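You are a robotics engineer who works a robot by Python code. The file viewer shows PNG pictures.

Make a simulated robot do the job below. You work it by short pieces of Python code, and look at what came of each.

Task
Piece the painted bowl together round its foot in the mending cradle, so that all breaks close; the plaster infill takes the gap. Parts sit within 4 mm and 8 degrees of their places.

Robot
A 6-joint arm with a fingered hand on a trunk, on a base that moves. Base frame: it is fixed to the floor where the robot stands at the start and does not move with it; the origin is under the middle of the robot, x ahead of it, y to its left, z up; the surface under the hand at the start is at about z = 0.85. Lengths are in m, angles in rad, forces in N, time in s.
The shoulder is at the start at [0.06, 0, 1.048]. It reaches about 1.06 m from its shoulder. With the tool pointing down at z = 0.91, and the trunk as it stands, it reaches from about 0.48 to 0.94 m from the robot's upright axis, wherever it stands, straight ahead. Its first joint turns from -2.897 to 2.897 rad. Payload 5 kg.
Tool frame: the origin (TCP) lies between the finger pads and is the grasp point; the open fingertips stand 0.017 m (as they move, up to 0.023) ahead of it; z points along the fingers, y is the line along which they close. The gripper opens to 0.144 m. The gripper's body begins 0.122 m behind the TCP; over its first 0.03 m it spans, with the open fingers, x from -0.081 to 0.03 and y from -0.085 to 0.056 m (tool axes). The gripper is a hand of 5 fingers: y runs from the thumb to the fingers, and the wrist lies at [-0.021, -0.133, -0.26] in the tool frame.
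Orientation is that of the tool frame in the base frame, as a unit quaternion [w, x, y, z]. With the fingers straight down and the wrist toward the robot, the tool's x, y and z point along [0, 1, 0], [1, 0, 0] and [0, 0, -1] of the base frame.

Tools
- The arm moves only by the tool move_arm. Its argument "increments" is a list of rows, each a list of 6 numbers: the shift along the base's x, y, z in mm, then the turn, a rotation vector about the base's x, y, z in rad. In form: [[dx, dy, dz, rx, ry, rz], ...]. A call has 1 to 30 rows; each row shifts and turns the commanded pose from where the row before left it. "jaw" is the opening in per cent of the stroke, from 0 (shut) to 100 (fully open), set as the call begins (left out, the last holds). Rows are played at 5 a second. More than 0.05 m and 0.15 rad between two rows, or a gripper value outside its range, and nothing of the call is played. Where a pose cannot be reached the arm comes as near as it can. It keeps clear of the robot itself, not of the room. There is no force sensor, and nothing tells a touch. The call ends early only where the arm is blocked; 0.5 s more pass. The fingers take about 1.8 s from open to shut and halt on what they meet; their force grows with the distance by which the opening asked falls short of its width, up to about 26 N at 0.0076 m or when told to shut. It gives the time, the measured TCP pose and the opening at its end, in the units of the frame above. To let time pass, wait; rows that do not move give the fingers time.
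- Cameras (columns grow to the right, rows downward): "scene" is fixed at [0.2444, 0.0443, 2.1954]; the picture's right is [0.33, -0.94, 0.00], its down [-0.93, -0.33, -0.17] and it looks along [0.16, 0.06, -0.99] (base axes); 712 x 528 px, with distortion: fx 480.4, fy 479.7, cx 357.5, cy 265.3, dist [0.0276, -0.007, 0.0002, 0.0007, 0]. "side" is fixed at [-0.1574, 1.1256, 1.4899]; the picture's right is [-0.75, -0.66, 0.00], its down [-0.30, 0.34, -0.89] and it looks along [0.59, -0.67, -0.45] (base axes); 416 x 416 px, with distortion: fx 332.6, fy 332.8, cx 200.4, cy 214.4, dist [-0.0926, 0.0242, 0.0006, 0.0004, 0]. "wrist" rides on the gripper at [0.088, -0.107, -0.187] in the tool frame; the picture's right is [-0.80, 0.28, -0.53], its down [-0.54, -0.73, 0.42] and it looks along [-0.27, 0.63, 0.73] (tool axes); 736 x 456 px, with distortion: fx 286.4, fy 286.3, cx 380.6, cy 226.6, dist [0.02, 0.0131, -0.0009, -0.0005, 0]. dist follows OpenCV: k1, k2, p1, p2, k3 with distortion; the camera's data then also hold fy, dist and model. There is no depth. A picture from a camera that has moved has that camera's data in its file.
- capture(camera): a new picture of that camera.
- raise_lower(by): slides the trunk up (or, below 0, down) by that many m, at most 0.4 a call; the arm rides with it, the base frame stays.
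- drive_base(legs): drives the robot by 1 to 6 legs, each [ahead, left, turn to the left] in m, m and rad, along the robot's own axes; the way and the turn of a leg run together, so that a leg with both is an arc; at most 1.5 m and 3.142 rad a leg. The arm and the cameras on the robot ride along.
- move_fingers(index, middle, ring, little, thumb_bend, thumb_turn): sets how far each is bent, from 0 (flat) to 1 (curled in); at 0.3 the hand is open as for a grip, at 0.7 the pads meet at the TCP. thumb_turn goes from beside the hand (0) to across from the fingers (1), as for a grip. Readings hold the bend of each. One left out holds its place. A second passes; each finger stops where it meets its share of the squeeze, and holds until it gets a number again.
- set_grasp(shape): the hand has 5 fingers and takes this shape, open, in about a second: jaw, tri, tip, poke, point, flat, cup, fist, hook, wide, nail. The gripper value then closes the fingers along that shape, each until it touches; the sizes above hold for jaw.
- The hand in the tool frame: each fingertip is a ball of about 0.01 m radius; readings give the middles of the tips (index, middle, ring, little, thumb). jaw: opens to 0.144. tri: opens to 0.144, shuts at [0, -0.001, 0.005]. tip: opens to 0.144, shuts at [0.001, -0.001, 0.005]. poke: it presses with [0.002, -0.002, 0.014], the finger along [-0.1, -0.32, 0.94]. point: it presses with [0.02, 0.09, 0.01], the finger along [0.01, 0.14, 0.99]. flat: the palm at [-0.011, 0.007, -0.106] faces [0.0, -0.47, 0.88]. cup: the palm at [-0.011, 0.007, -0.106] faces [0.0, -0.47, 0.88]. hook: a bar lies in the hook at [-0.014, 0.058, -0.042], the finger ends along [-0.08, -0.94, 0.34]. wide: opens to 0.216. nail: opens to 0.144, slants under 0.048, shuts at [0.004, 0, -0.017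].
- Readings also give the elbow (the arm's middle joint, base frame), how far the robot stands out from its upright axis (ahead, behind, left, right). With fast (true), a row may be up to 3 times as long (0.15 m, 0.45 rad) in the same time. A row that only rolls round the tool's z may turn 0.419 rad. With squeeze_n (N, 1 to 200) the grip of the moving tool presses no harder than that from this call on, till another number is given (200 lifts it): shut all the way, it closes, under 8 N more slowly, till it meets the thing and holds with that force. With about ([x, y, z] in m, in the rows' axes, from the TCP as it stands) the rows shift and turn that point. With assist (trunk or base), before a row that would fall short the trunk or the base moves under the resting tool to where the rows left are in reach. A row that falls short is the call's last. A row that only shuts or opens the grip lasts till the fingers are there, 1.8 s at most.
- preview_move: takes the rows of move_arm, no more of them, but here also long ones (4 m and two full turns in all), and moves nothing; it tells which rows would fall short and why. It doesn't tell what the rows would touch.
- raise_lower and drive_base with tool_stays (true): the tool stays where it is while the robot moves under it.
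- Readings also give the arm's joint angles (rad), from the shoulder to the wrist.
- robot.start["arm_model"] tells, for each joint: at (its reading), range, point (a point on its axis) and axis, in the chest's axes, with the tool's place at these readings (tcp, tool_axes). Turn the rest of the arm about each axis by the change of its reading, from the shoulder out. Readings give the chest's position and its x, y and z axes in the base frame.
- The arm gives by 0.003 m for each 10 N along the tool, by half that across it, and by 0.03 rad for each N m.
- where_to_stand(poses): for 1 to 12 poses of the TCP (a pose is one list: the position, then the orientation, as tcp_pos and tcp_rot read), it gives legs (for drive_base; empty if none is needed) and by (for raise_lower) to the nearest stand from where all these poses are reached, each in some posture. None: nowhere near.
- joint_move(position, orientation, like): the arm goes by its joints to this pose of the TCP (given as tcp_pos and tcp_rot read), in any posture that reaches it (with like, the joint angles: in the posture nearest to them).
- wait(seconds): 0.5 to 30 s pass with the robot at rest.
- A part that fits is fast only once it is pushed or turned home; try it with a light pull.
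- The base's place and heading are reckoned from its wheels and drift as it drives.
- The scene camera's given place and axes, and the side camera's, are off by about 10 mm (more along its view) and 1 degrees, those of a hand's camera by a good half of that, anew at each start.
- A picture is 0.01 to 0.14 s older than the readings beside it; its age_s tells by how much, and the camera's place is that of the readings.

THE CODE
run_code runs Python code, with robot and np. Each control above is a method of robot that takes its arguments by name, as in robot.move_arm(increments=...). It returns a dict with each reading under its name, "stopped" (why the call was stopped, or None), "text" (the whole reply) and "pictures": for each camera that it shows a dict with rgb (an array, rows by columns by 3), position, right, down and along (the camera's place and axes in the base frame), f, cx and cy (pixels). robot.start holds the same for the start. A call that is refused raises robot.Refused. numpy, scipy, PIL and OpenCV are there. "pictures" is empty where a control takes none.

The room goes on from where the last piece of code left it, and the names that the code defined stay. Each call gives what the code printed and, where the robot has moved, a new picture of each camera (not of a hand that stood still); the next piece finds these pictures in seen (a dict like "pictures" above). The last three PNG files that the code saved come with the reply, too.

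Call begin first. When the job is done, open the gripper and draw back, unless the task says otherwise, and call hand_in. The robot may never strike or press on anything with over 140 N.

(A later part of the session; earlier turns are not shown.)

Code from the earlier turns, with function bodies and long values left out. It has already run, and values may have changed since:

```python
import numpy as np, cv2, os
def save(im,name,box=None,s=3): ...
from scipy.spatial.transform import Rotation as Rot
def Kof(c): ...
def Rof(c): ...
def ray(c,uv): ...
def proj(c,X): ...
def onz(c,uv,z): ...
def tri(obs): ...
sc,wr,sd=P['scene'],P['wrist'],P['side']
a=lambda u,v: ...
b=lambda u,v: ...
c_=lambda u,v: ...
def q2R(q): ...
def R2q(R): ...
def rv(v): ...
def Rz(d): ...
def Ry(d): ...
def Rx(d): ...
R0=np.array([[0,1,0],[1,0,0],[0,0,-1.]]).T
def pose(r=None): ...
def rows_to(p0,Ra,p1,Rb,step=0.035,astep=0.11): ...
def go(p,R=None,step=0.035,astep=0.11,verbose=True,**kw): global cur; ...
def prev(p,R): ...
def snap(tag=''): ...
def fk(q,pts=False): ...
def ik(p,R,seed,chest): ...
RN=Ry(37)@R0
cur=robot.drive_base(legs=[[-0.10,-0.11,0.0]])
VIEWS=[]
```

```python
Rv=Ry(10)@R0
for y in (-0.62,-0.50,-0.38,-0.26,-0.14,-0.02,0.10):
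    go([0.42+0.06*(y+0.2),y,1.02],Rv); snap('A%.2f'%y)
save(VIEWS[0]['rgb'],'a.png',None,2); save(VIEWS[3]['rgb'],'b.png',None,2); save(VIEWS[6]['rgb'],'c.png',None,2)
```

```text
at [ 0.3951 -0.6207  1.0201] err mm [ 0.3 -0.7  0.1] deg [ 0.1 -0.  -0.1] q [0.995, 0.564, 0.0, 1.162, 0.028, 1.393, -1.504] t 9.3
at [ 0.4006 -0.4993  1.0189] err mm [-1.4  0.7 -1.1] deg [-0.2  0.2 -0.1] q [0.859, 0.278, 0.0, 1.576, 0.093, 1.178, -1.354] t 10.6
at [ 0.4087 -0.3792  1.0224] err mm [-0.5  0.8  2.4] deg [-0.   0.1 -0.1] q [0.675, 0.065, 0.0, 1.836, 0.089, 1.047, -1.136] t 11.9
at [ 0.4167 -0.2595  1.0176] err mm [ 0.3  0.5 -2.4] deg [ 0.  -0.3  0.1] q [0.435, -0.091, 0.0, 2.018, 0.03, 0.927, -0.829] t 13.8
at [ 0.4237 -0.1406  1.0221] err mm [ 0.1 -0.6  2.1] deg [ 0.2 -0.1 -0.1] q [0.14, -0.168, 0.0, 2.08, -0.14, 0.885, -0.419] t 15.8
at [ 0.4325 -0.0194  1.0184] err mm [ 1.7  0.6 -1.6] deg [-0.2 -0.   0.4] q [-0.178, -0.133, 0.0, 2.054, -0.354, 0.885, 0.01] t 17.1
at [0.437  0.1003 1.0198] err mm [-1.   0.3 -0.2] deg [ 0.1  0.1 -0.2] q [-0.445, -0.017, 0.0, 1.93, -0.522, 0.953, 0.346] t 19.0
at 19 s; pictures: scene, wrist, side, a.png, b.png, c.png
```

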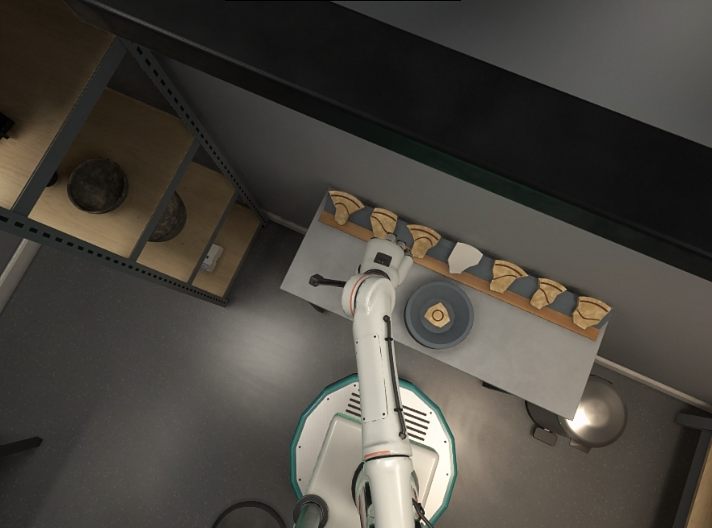

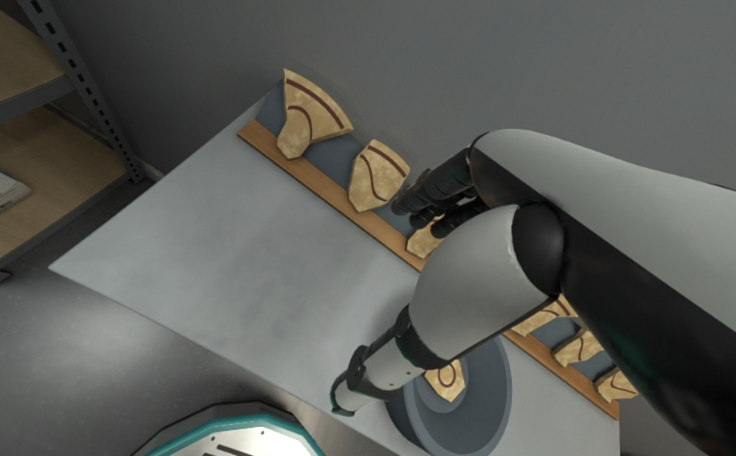

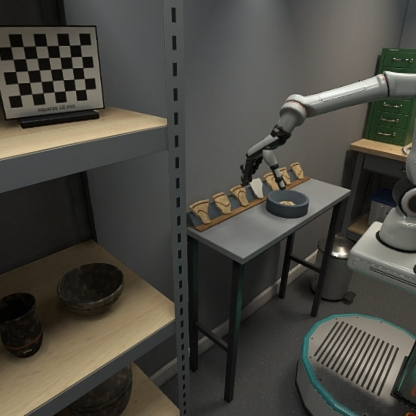

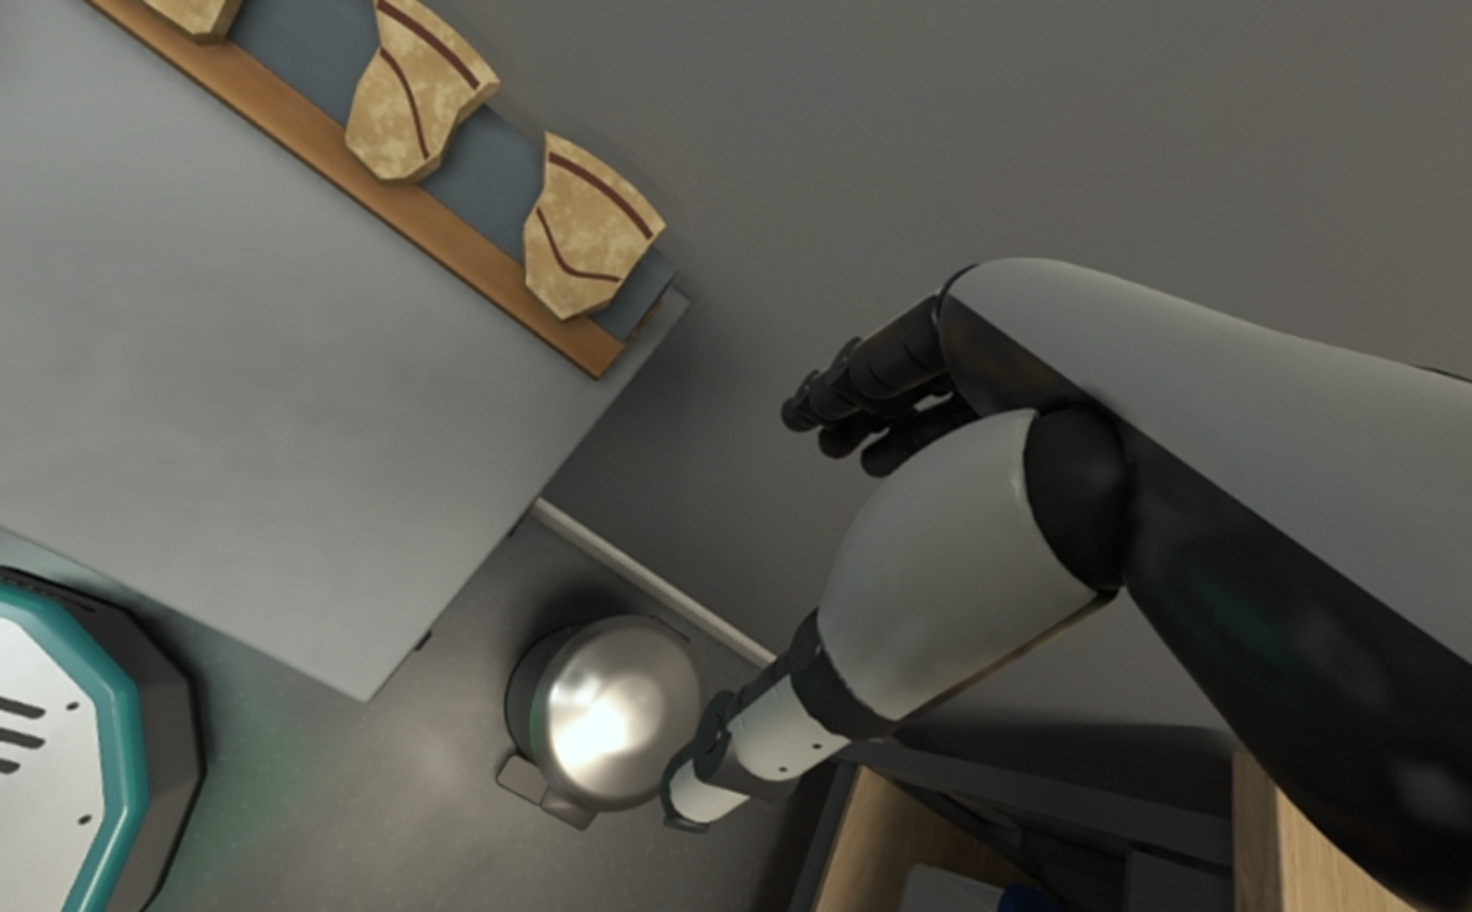

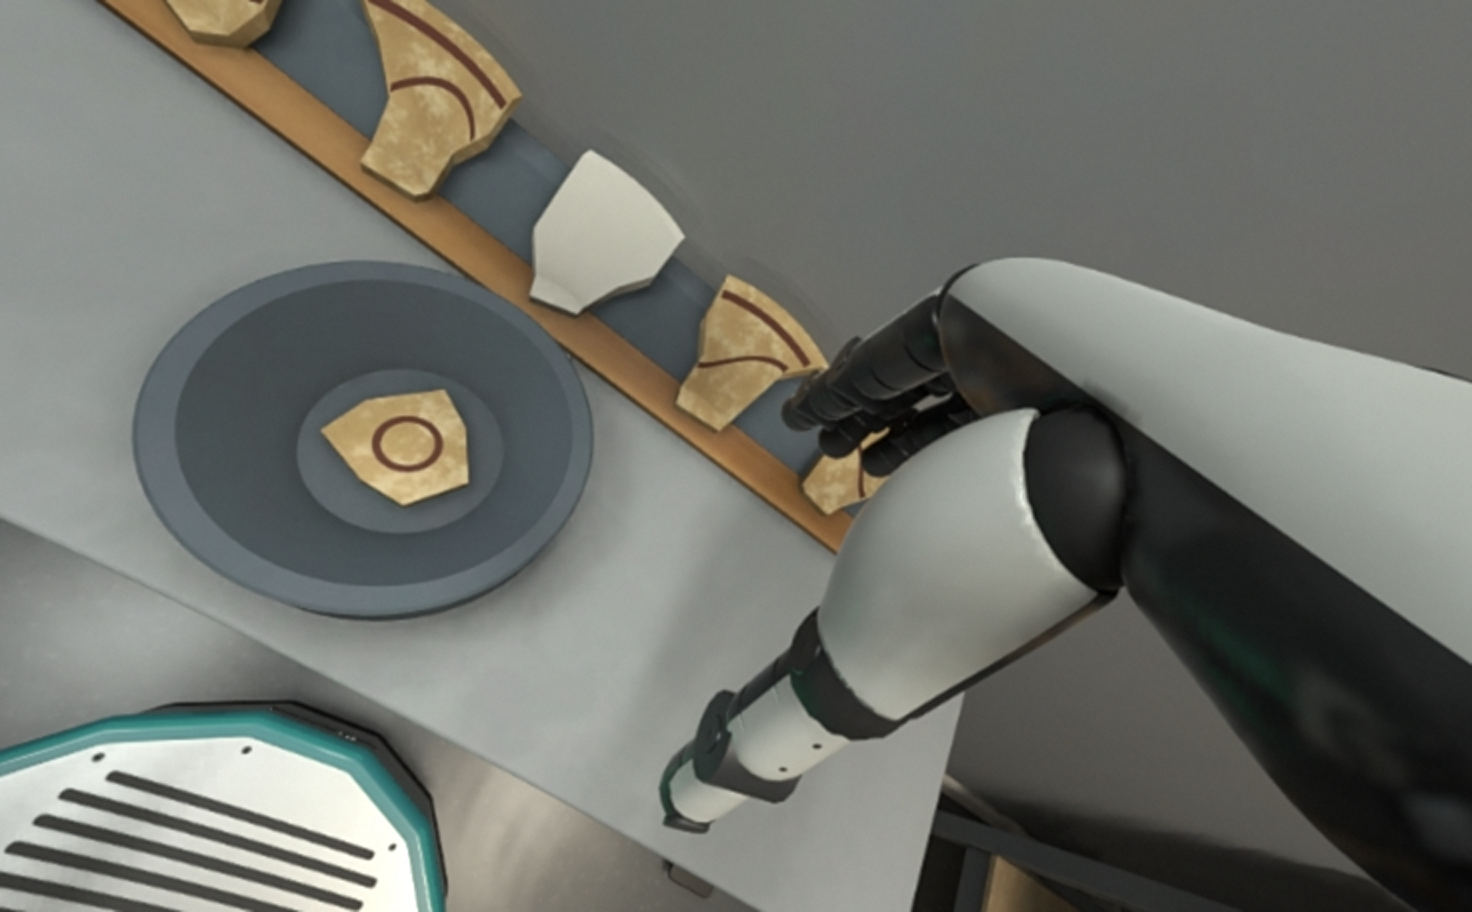

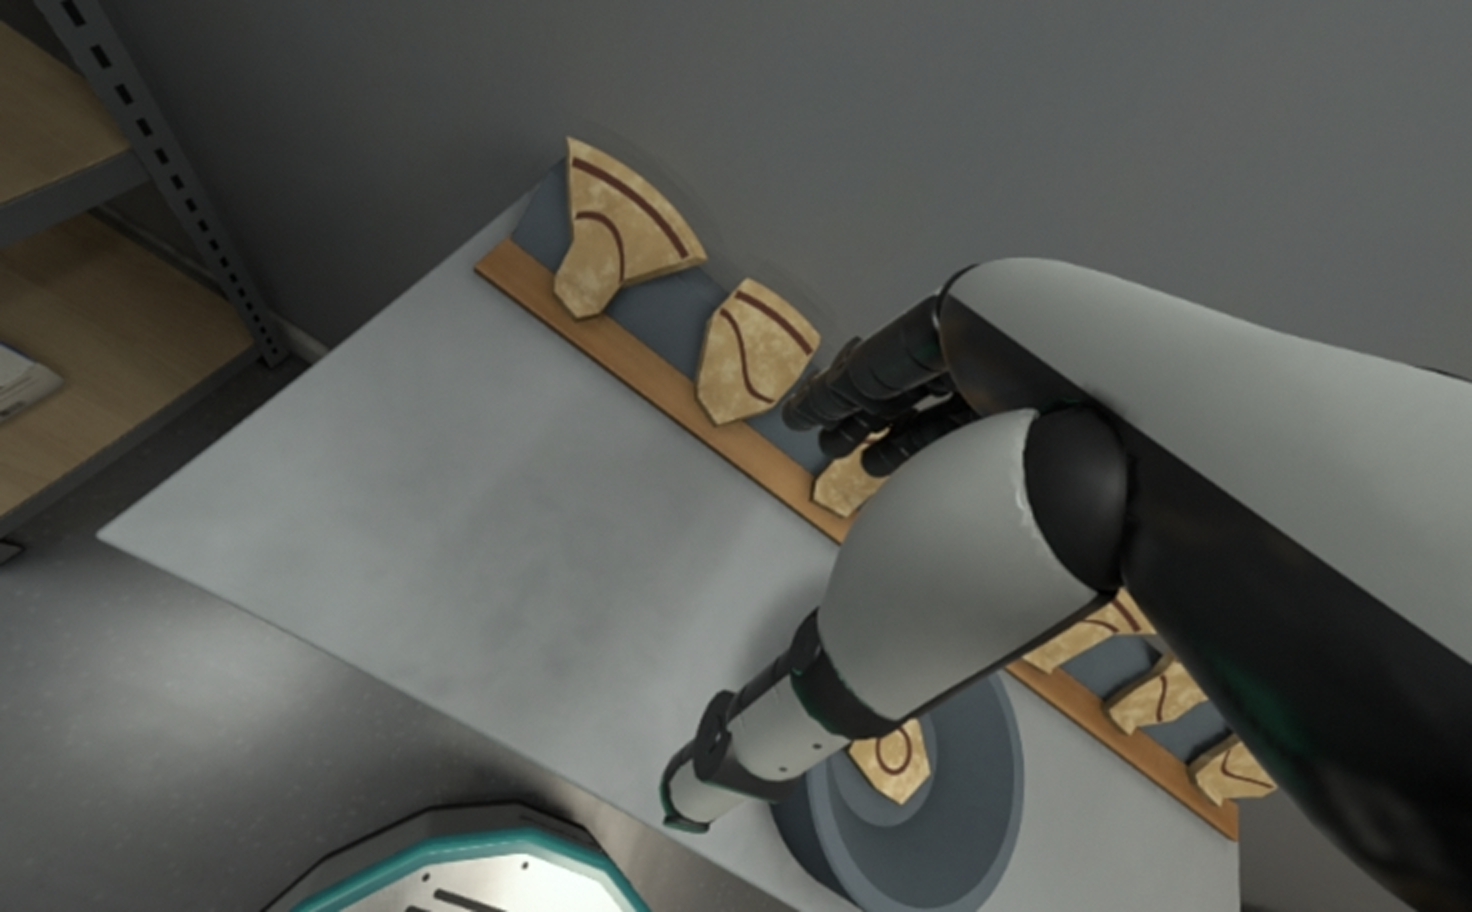

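```python
Rv=Rz(-65)@Ry(30)@R0
print(prev([0.43,0.2,1.03],Rv)[:300])
for y in (0.22,0.10,-0.02,-0.14,-0.26,-0.38,-0.50):
    go([0.42+0.06*(y+0.2),y,1.01],Rv); snap('B%.2f'%y)
    if cur['stopped']: break
save(VIEWS[7]['rgb'],'a.png',None,2); save(VIEWS[10]['rgb'],'b.png',None,2); save(VIEWS[13]['rgb'],'c.png',None,2)
```

```text
every row is in reach
fingertips at the last pose, as now bent (base frame): [[0.466, 0.141, 0.985], [0.444, 0.13, 0.984], [0.424, 0.117, 0.989], [0.409, 0.098, 1.014], [0.398, 0.265, 1.069]]
at [0.4454 0.2186 1.0093] err mm [ 0.2 -1.4 -0.7] deg [-0.1 -0.1 -0.1] q [-0.574, 0.339, 0.0, 1.487, -0.597, 1.59, 1.272] t 21.7
at [0.4377 0.1002 1.0112] err mm [-0.3  0.2  1.2] deg [ 0.3 -0.1  0.1] q [-0.38, 0.162, 0.0, 1.716, -0.555, 1.489, 1.124] t 22.9
at [ 0.4308 -0.0195  1.0111] err mm [0.  0.5 1.1] deg [-0.   0.3  0.1] q [-0.147, 0.063, 0.0, 1.834, -0.539, 1.442, 0.909] t 24.6
at [ 0.4223 -0.1412  1.0078] err mm [-1.3 -1.2 -2.2] deg [0.1 0.2 0.2] q [0.12, 0.037, 0.0, 1.869, -0.506, 1.391, 0.66] t 25.9
at [ 0.4179 -0.2603  1.0106] err mm [ 1.5 -0.3  0.6] deg [-0.1 -0.2 -0.5] q [0.375, 0.096, 0.0, 1.796, -0.478, 1.368, 0.415] t 27.2
at [ 0.4091 -0.3787  1.0107] err mm [-0.1  1.3  0.7] deg [-0.5 -0.2  0.3] q [0.59, 0.22, 0.0, 1.642, -0.463, 1.379, 0.176] t 29.1
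at [ 0.4023 -0.4991  1.01  ] err mm [0.3 0.9 0. ] deg [ 0.7  0.1 -0.2] q [0.77, 0.436, 0.0, 1.347, -0.469, 1.489, -0.051] t 30.4
at 30 s; pictures: scene, wrist, side, a.png, b.png, c.png
```

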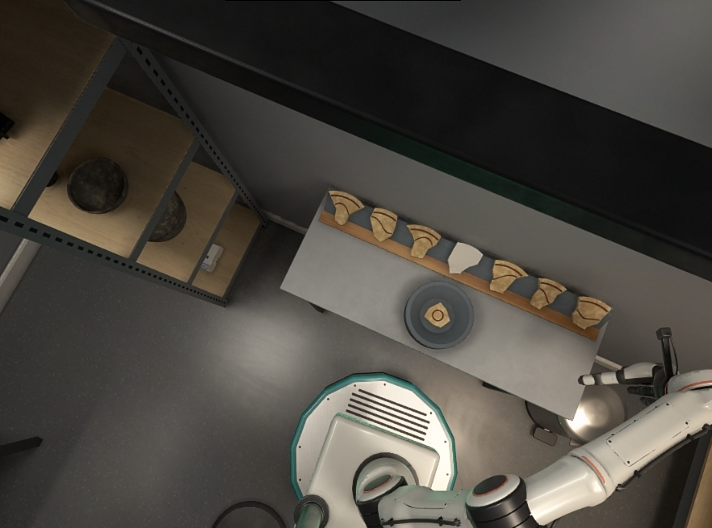

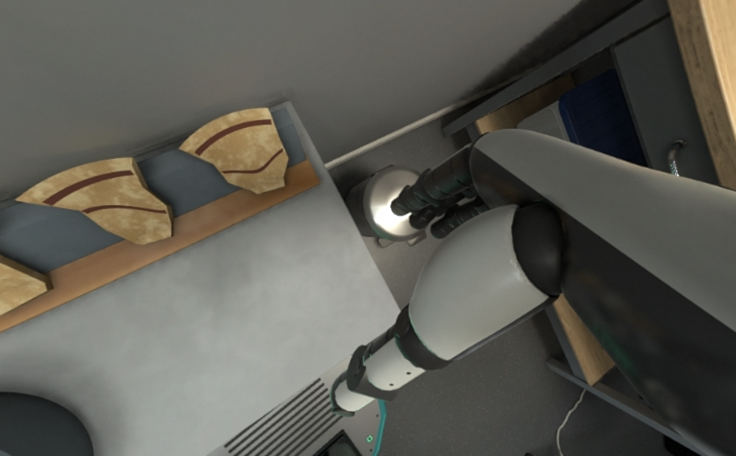

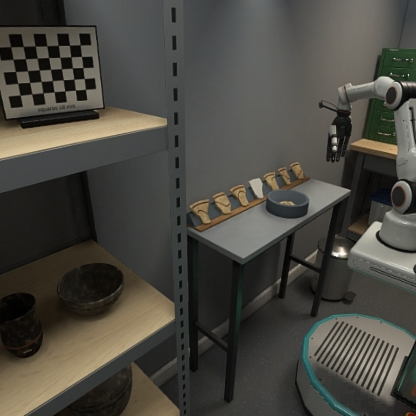

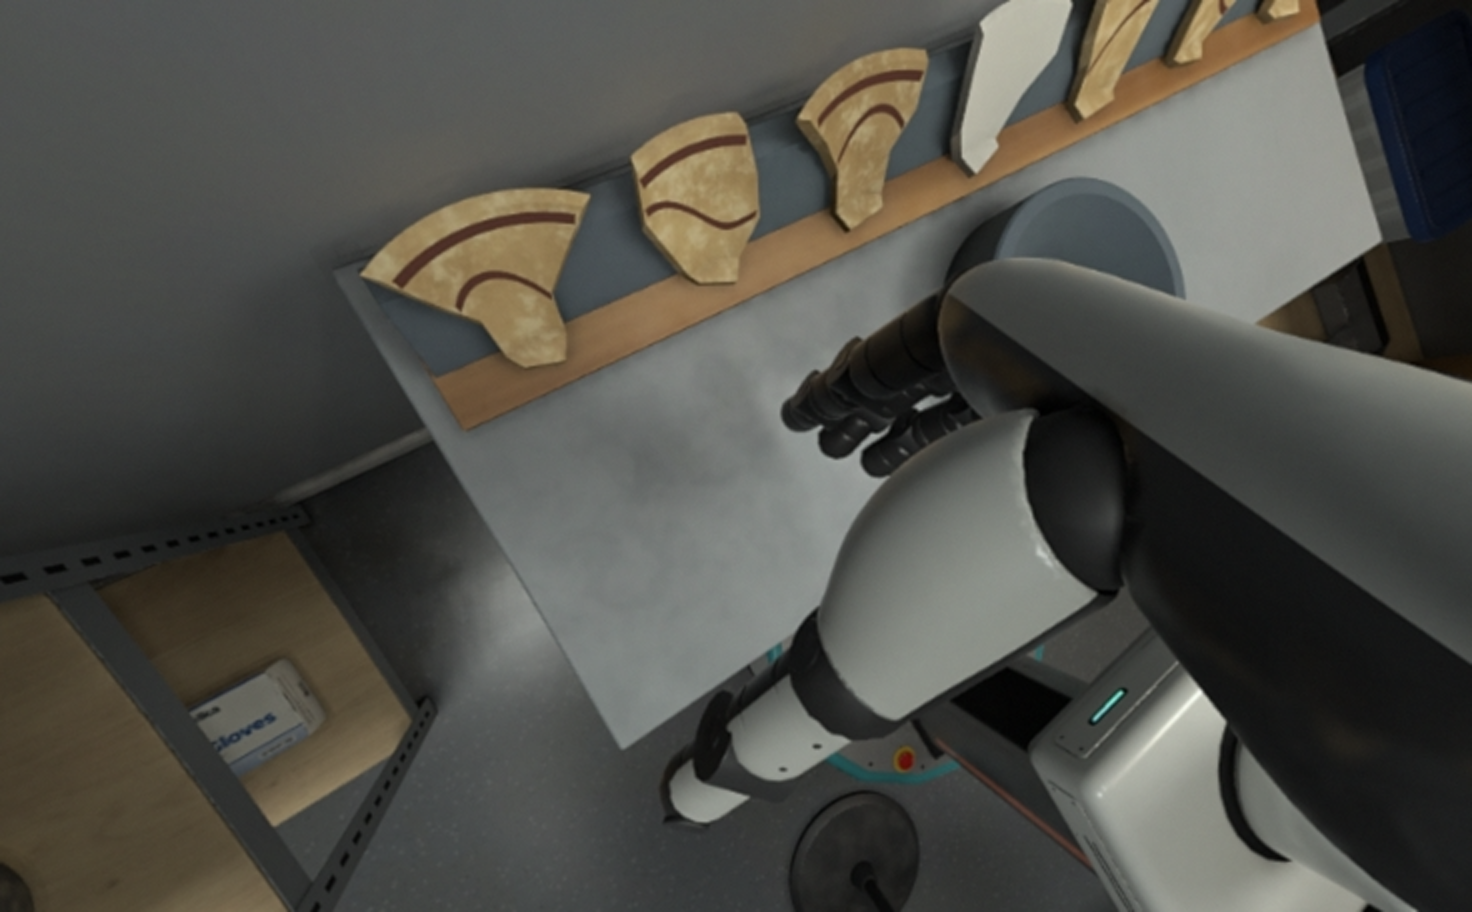

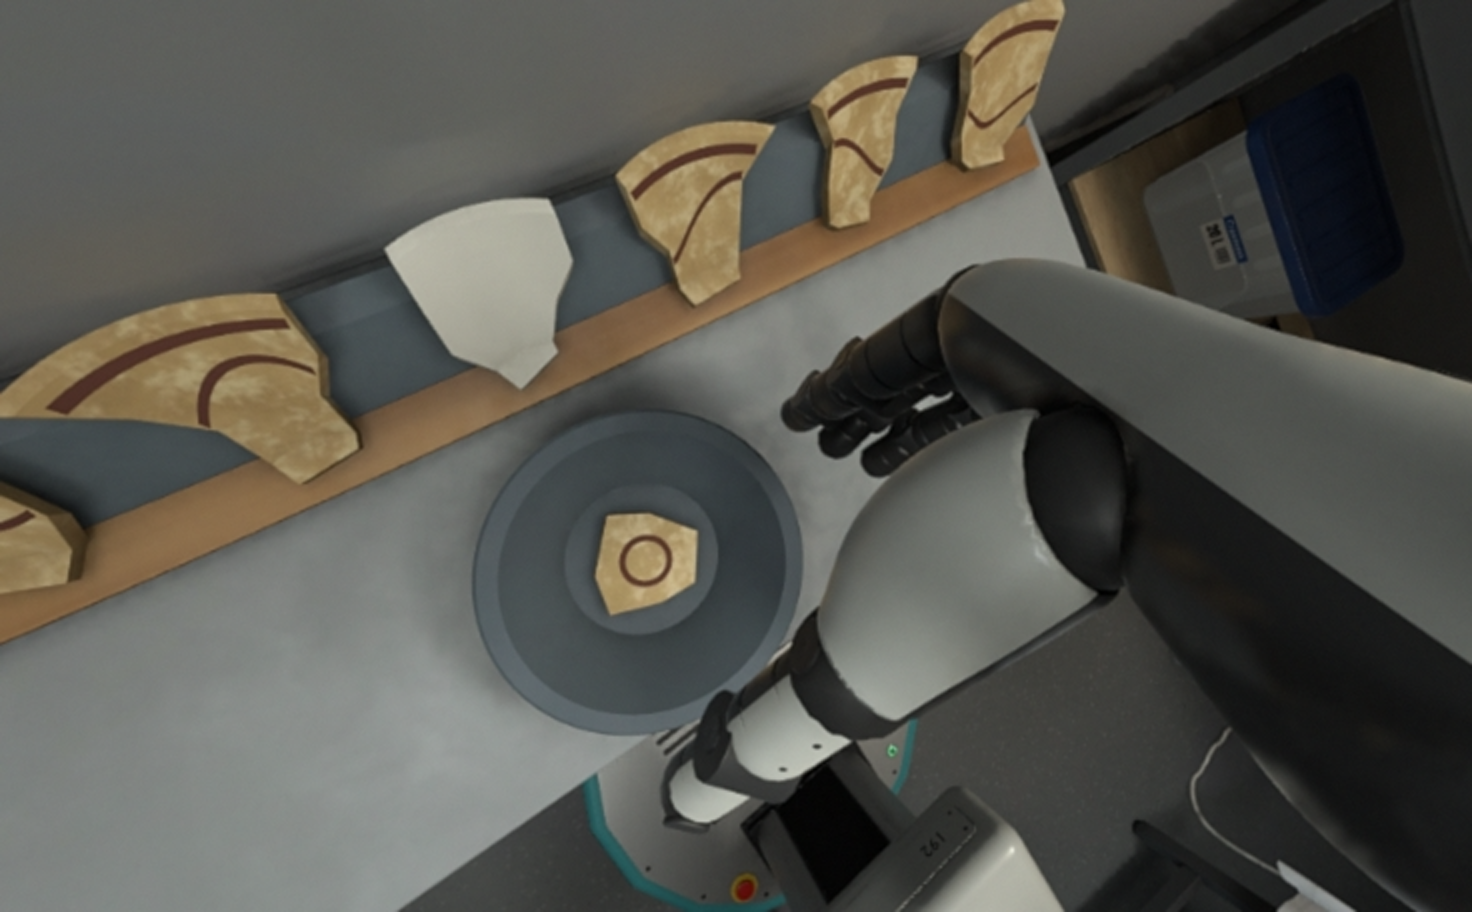

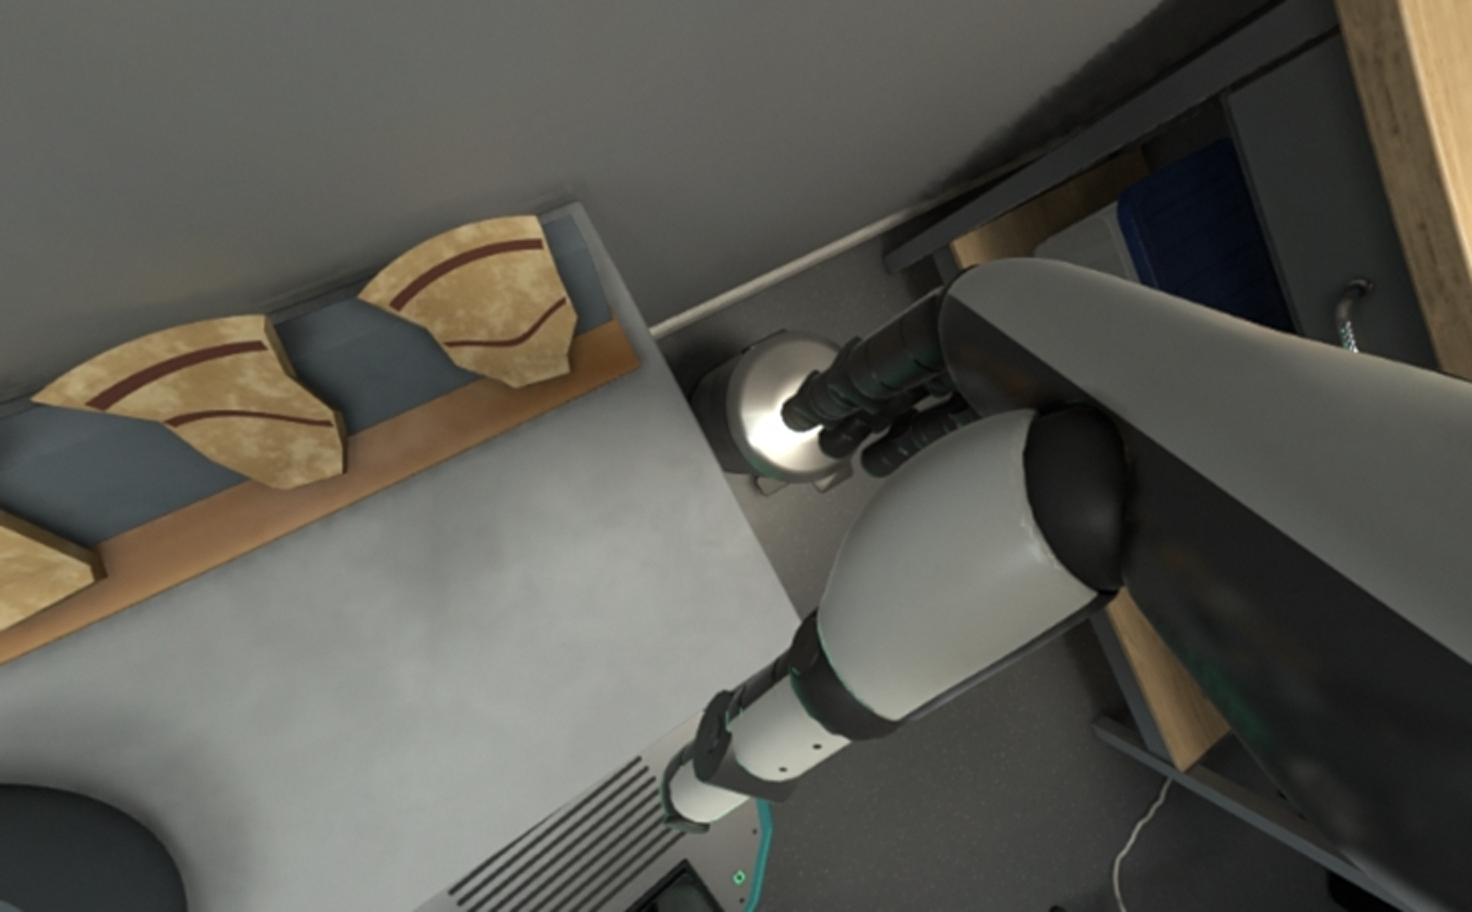

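```python
h=lambda u,v:((u+.5)/2-.5,(v+.5)/2-.5)
V=VIEWS
pts={
'tab_fr':[(0,h(690,303)),(13,h(578,202)),(10,h(1030,116))],
'tab_nr':[(0,h(365,702)),(7,h(1382,240))],
'tab_nl':[(6,h(97,536)),(7,h(623,749))],
'rack_r':[(0,h(598,377)),(13,h(639,364)),(10,h(1037,165)),(6,h(1235,838))],
'rack_l':[(6,h(474,268)),(7,h(466,429))],
's7tr':[(0,h(666,225)),(13,h(537,217))],
's7tl':[(0,h(546,131)),(13,h(358,295))],
's7b':[(0,h(563,319)),(13,h(569,371)),(10,h(1003,159))],
's1tl':[(6,h(568,136)),(7,h(360,273))],
's1tr':[(6,h(707,260)),(7,h(590,194))],
's1b':[(6,h(577,318)),(7,h(565,361))],
'ptl':[(3,h(590,150)),(10,h(386,249))],
'ptr':[(3,h(685,237)),(10,h(551,199))],
'pbl':[(3,h(531,293)),(10,h(521,388))],
'f1':[(3,h(321,431)),(10,h(611,614))],
'f2':[(3,h(444,390)),(10,h(607,515))],
'f3':[(3,h(404,504)),(10,h(696,582)),(6,h(901,802))],
}
for k,o in pts.items(): print(k,*tri([(V[i],uv) for i,uv in o]))
for v in V:
    q=np.array(v['q']); p,R=fk(q)
    print(v['tag'],((v['tp']-p)*1000).round(1),np.degrees(Rot.from_matrix(v['tR']@R.T).as_rotvec()).round(2), (v['tR'].T@(v['position']-v['tp'])*1000).round(1), np.degrees(Rot.from_matrix(v['tR'].T@Rof(v)).as_rotvec()).round(2))
# baseboard: floor line and top edge
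for i,uvs in [(13,[h(660,338),h(880,234)]),(0,[h(540,522),h(740,660)]),(7,[h(320,493),h(420,447)])]:
    for uv in uvs: print(i,'floor',onz(V[i],uv,0))
```

```text
tab_fr [ 0.5745 -0.5354  0.887 ] [np.float64(10.4), np.float64(23.8), np.float64(31.0)]
tab_nr [ 0.2919 -0.5201  0.8586] [np.float64(0.8), np.float64(0.3)]
tab_nl [0.3572 0.3262 0.8654] [np.float64(4.7), np.float64(2.3)]
rack_r [ 0.5113 -0.5219  0.8619] [np.float64(1.9), np.float64(4.0), np.float64(1.6), np.float64(3.5)]
rack_l [0.5661 0.2948 0.8749] [np.float64(2.5), np.float64(2.5)]
s7tr [ 0.5786 -0.5058  0.9498] [np.float64(1.3), np.float64(1.7)]
s7tl [ 0.5805 -0.4261  0.9479] [np.float64(2.1), np.float64(2.5)]
s7b [ 0.5252 -0.4835  0.8742] [np.float64(2.3), np.float64(3.2), np.float64(1.4)]
s1tl [0.6316 0.2848 0.948 ] [np.float64(1.8), np.float64(2.1)]
s1tr [0.6241 0.1833 0.945 ] [np.float64(1.2), np.float64(1.5)]
s1b [0.572  0.2301 0.8845] [np.float64(1.3), np.float64(1.4)]
ptl [ 0.61   -0.0881  0.9495] [np.float64(1.5), np.float64(1.9)]
ptr [ 0.6021 -0.1576  0.9498] [np.float64(1.2), np.float64(1.6)]
pbl [ 0.5445 -0.1011  0.889 ] [np.float64(1.6), np.float64(1.7)]
f1 [ 0.4124 -0.0735  0.8908] [np.float64(3.2), np.float64(2.3)]
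f2 [ 0.4614 -0.1014  0.8916] [np.float64(2.4), np.float64(2.0)]
f3 [ 0.4005 -0.1204  0.8782] [np.float64(2.5), np.float64(5.3), np.float64(3.9)]
A-0.62 [ -95.9 -111.  1045.7] [ 0.04 -0.01  0.15] [  87.1 -108.4 -188.4] [-34.8   45.89 142.13]
A-0.50 [ -97.8 -111.2 1045.5] [0.06 0.23 0.14] [  88.3 -107.9 -188.4] [-35.19  46.09 142.19]
A-0.38 [ -98.6 -111.3 1046.9] [0.05 0.07 0.08] [  88.2 -107.1 -189.1] [-35.02  45.85 142.18]
A-0.26 [ -98.3 -110.8 1046.5] [-0.05  0.11  0.2 ] [  88.4 -107.5 -188.3] [-35.09  45.98 142.36]
A-0.14 [ -99.1 -109.7 1045.7] [0.04 0.18 0.2 ] [  87.8 -106.9 -188.7] [-35.14  45.92 142.22]
A-0.02 [ -97.9 -109.3 1045.7] [0.08 0.   0.28] [  89.6 -108.4 -188.8] [-35.14  45.8  142.33]
A0.10 [ -99.3 -108.5 1045.4] [-0.14 -0.    0.31] [  87.2 -107.2 -189.4] [-34.79  45.83 142.41]
B0.22 [ -99.7 -108.9 1046.2] [-0.05  0.04  0.11] [  89.6 -108.2 -187.6] [-35.02  45.86 142.24]
B0.10 [ -99.2 -109.3 1046.7] [-0.04  0.11  0.27] [  87.7 -107.3 -187. ] [-34.89  45.92 142.21]
B-0.02 [ -98.3 -109.7 1046.7] [0.03 0.07 0.1 ] [  87.5 -107.3 -186.9] [-35.09  45.89 142.16]
B-0.14 [ -99.1 -110.3 1045.4] [0.03 0.07 0.27] [  88.3 -108.6 -188.5] [-35.    45.83 142.29]
B-0.26 [ -98.4 -108.9 1046.2] [-0.02  0.1   0.02] [  87.3 -108.2 -187.4] [-35.01  45.7  142.11]
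B-0.38 [ -97.3 -110.1 1046. ] [-0.06  0.14  0.21] [  86.1 -109.  -187.7] [-34.89  45.89 142.25]
B-0.50 [ -97.3 -111.8 1045.3] [0.02 0.07 0.21] [  88.8 -108.5 -187.4] [-35.02  45.8  142.29]
13 floor [ 0.5925 -0.7385  0.    ]
13 floor [ 0.5492 -1.3327  0.    ]
0 floor [ 0.6159 -0.5582  0.    ]
0 floor [ 0.5687 -1.0843  0.    ]
7 floor [0.6915 0.6369 0.    ]
7 floor [0.6801 0.4649 0.    ]
at 30 s; pictures: none, as the robot has not moved
```

```python
for v in V[:6]:
    q=np.array(v['q']); p,R=fk(q)
    print((R.T@(v['position']-p-np.array([-0.0988,-0.1105,1.046]))*1000).round(1))
Rv=Rz(-30)@Ry(-5)@R0
for y in (-0.54,-0.42,-0.30,-0.18,-0.06,0.06,0.16):
    p=[0.47+0.07*(y+0.1),y,1.01]
    t=prev(p,Rv)
    if not t.startswith('every'): print(y,t[:200]); continue
    go(p,Rv); snap('C%.2f'%y)
    if cur['stopped']: break
print(len(V))
save(VIEWS[14]['rgb'],'a.png',None,2); save(VIEWS[17]['rgb'],'b.png',None,2); save(VIEWS[-1]['rgb'],'c.png',None,2)
```

```text
[  86.4 -105.8 -188.5]
[  87.3 -106.4 -188.6]
[  87.1 -107.  -190.2]
[  88.1 -107.  -189. ]
[  88.3 -106.8 -188.7]
[  90.2 -107.9 -188.7]
at [ 0.4372 -0.5418  1.0104] err mm [-2.  -1.8  0.4] deg [-0.4 -0.1  0.2] q [0.843, 0.185, 0.0, 1.801, 0.318, 0.562, -0.799] t 32.3
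at [ 0.446  -0.4202  1.0093] err mm [-1.6 -0.2 -0.7] deg [-0.2 -0.3 -0.4] q [0.632, -0.012, 0.0, 2.042, 0.065, 0.44, -0.351] t 33.6
at [ 0.4561 -0.299   1.012 ] err mm [0.1 1.  2. ] deg [-0.1  0.3  0. ] q [0.351, -0.147, 0.0, 2.166, -0.426, 0.483, 0.283] t 34.8
at [ 0.4657 -0.1808  1.007 ] err mm [ 1.3 -0.8 -3. ] deg [ 0.1 -0.1  0.1] q [0.035, -0.182, 0.0, 2.211, -0.815, 0.623, 0.806] t 36.5
at [ 0.4727 -0.0572  1.0106] err mm [-0.1  2.8  0.6] deg [ 0.2 -0.2 -0.1] q [-0.291, -0.12, 0.0, 2.143, -1.033, 0.864, 1.103] t 37.9
at [0.4827 0.0597 1.0129] err mm [ 1.5 -0.3  2.9] deg [-0.2  0.3  0.2] q [-0.545, 0.04, 0.0, 1.969, -1.119, 1.08, 1.222] t 39.8
at [0.4865 0.1599 1.0083] err mm [-1.7 -0.1 -1.7] deg [-0.  -0.  -0.1] q [-0.709, 0.204, 0.0, 1.78, -1.161, 1.23, 1.286] t 40.9
21
at 41 s; pictures: scene, wrist, side, a.png, b.png, c.png
```

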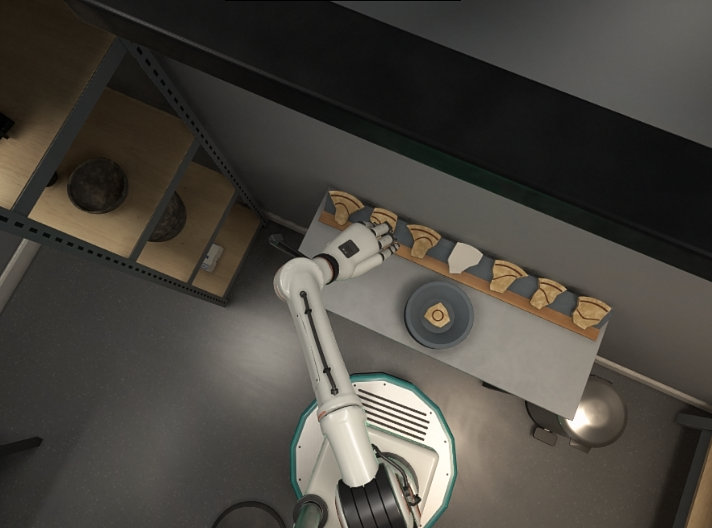

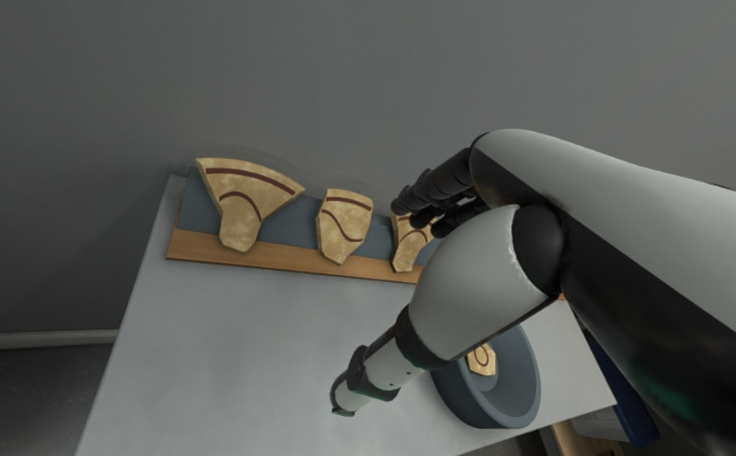

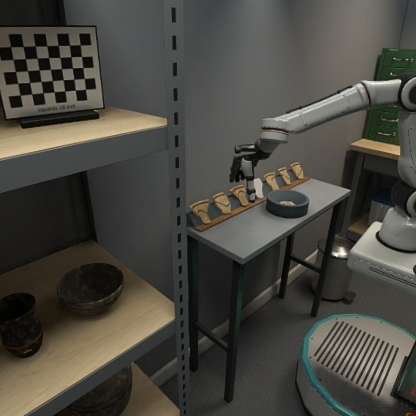

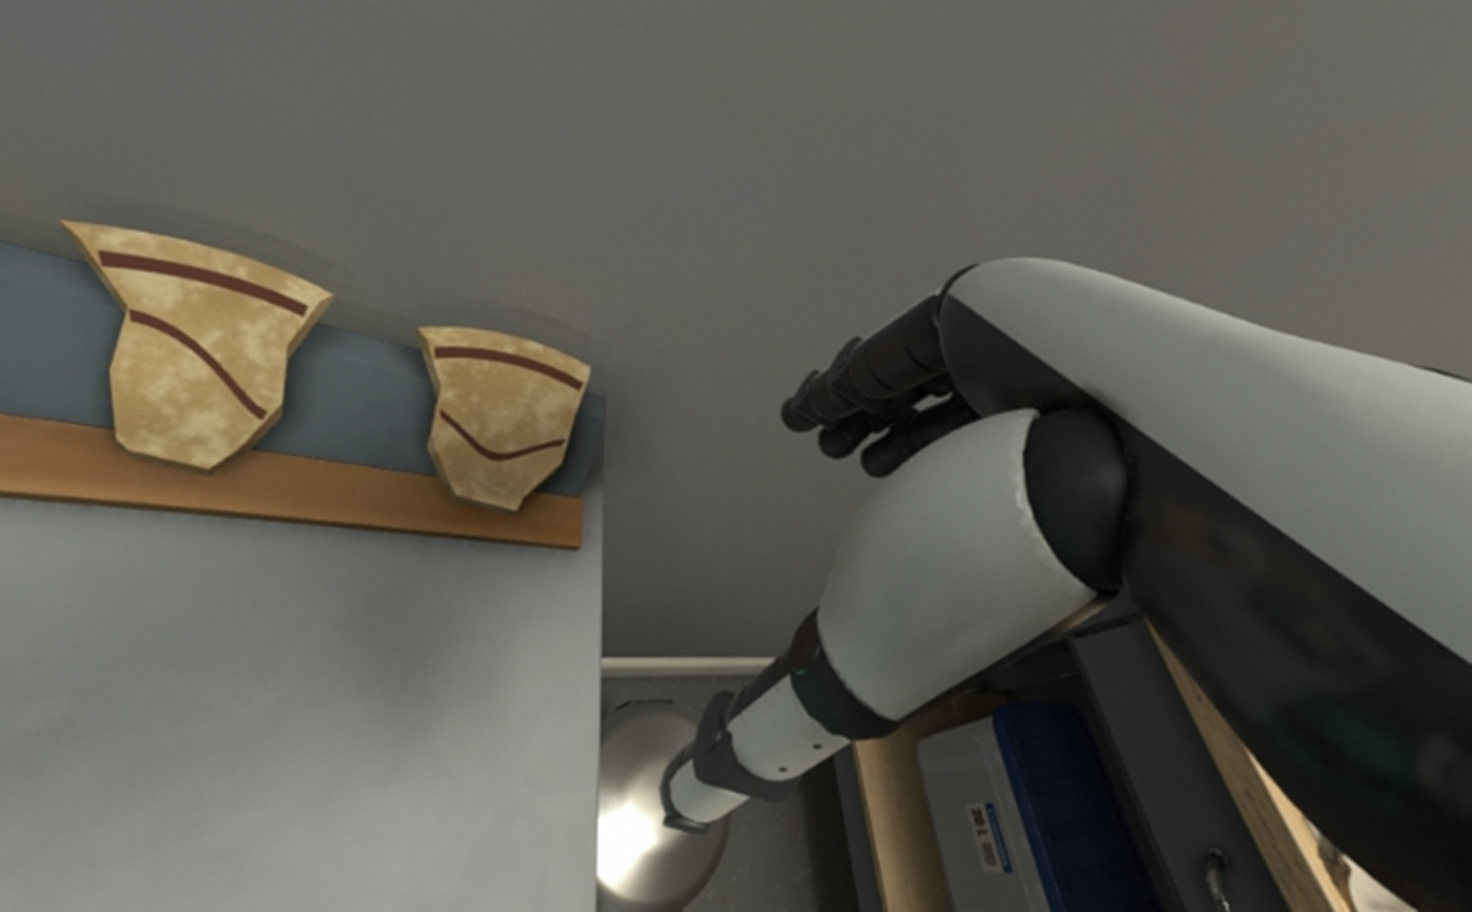

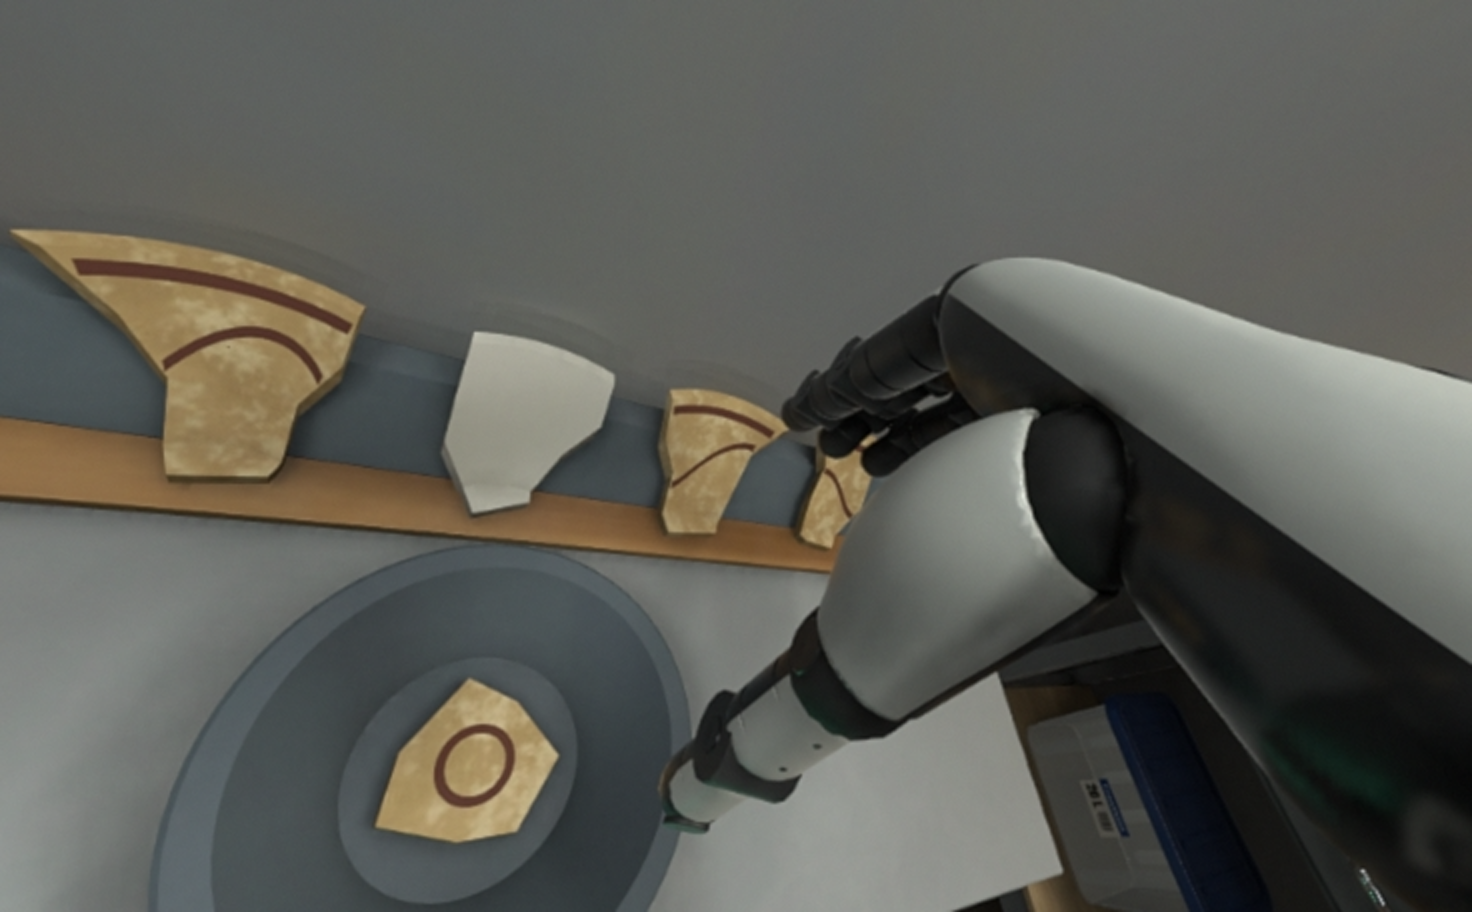

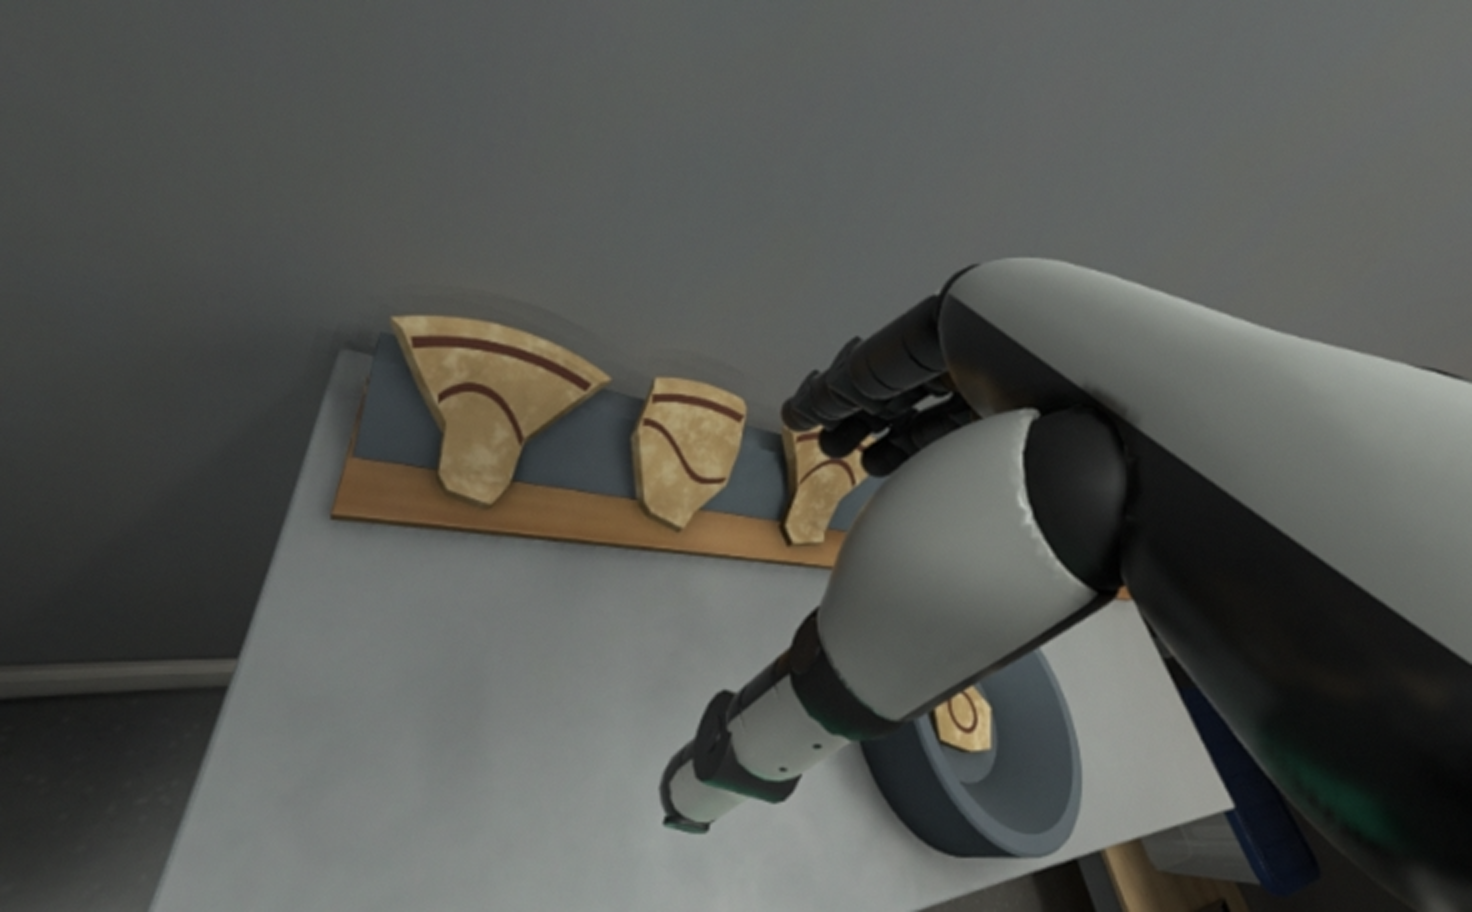

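```python
C0=np.array([0.425,-0.11,0])
go([0.42,-0.03,1.03],Rz(-60)@RN)
for psi in (-110,-165,-90,-20,40,90,125):
    p=C0-Rz(psi)@np.array([0,0.07,0]); p[2]=1.01; p[0]=min(p[0],0.47)
    R=Rz(psi)@RN
    t=prev(p,R)
    if not t.startswith('every'): print(psi,t[:300]); continue
    go(p,R); snap('D%d'%psi)
    if cur['stopped']: break
print(len(V))
save(VIEWS[22]['rgb'],'a.png',None,2); save(VIEWS[25]['rgb'],'b.png',None,2); save(VIEWS[-1]['rgb'],'c.png',None,2)
```

```text
at [ 0.4236 -0.0323  1.0317] err mm [ 3.6 -2.3  1.7] deg [-0.  -0.2 -0.4] q [-0.051, 0.066, 0.0, 1.789, -0.445, 1.524, 0.663] t 43.3
at [ 0.3573 -0.0849  1.0094] err mm [-1.9  1.2 -0.6] deg [ 0.1 -0.1  0.3] q [0.045, -0.22, 0.0, 2.142, -0.412, 1.443, 1.456] t 46.0
at [ 0.4058 -0.0421  1.0072] err mm [-1.1  0.3 -2.8] deg [-0.2  0.3 -0.4] q [-0.188, -0.106, 0.0, 2.033, -0.415, 1.445, 2.663] t 48.3
at [ 0.3567 -0.1102  1.012 ] err mm [ 1.7 -0.2  2. ] deg [0.2 0.2 0.4] q [0.138, -0.168, 0.0, 2.086, -0.415, 1.454, 1.009] t 51.2
at [ 0.4009 -0.1774  1.0078] err mm [-0.2 -1.6 -2.2] deg [0.  0.4 0.1] q [0.216, 0.15, 0.0, 1.749, -0.431, 1.485, -0.297] t 53.9
at [ 0.4694 -0.1626  1.012 ] err mm [-0.6  1.   2. ] deg [ 0.3 -0.3 -0.2] q [0.072, 0.335, 0.0, 1.499, -0.449, 1.552, -1.222] t 56.4
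at [ 0.4707 -0.1095  1.0072] err mm [ 0.7  0.5 -2.8] deg [-0.1  0.   0.1] q [-0.093, 0.26, 0.0, 1.607, -0.442, 1.513, -1.92] t 58.6
at [ 0.4706 -0.0703  1.0117] err mm [ 0.6 -0.5  1.7] deg [-0.  -0.1  0.3] q [-0.183, 0.182, 0.0, 1.702, -0.435, 1.492, -2.431] t 60.3
28
at 60 s; pictures: scene, wrist, side, a.png, b.png, c.png
```

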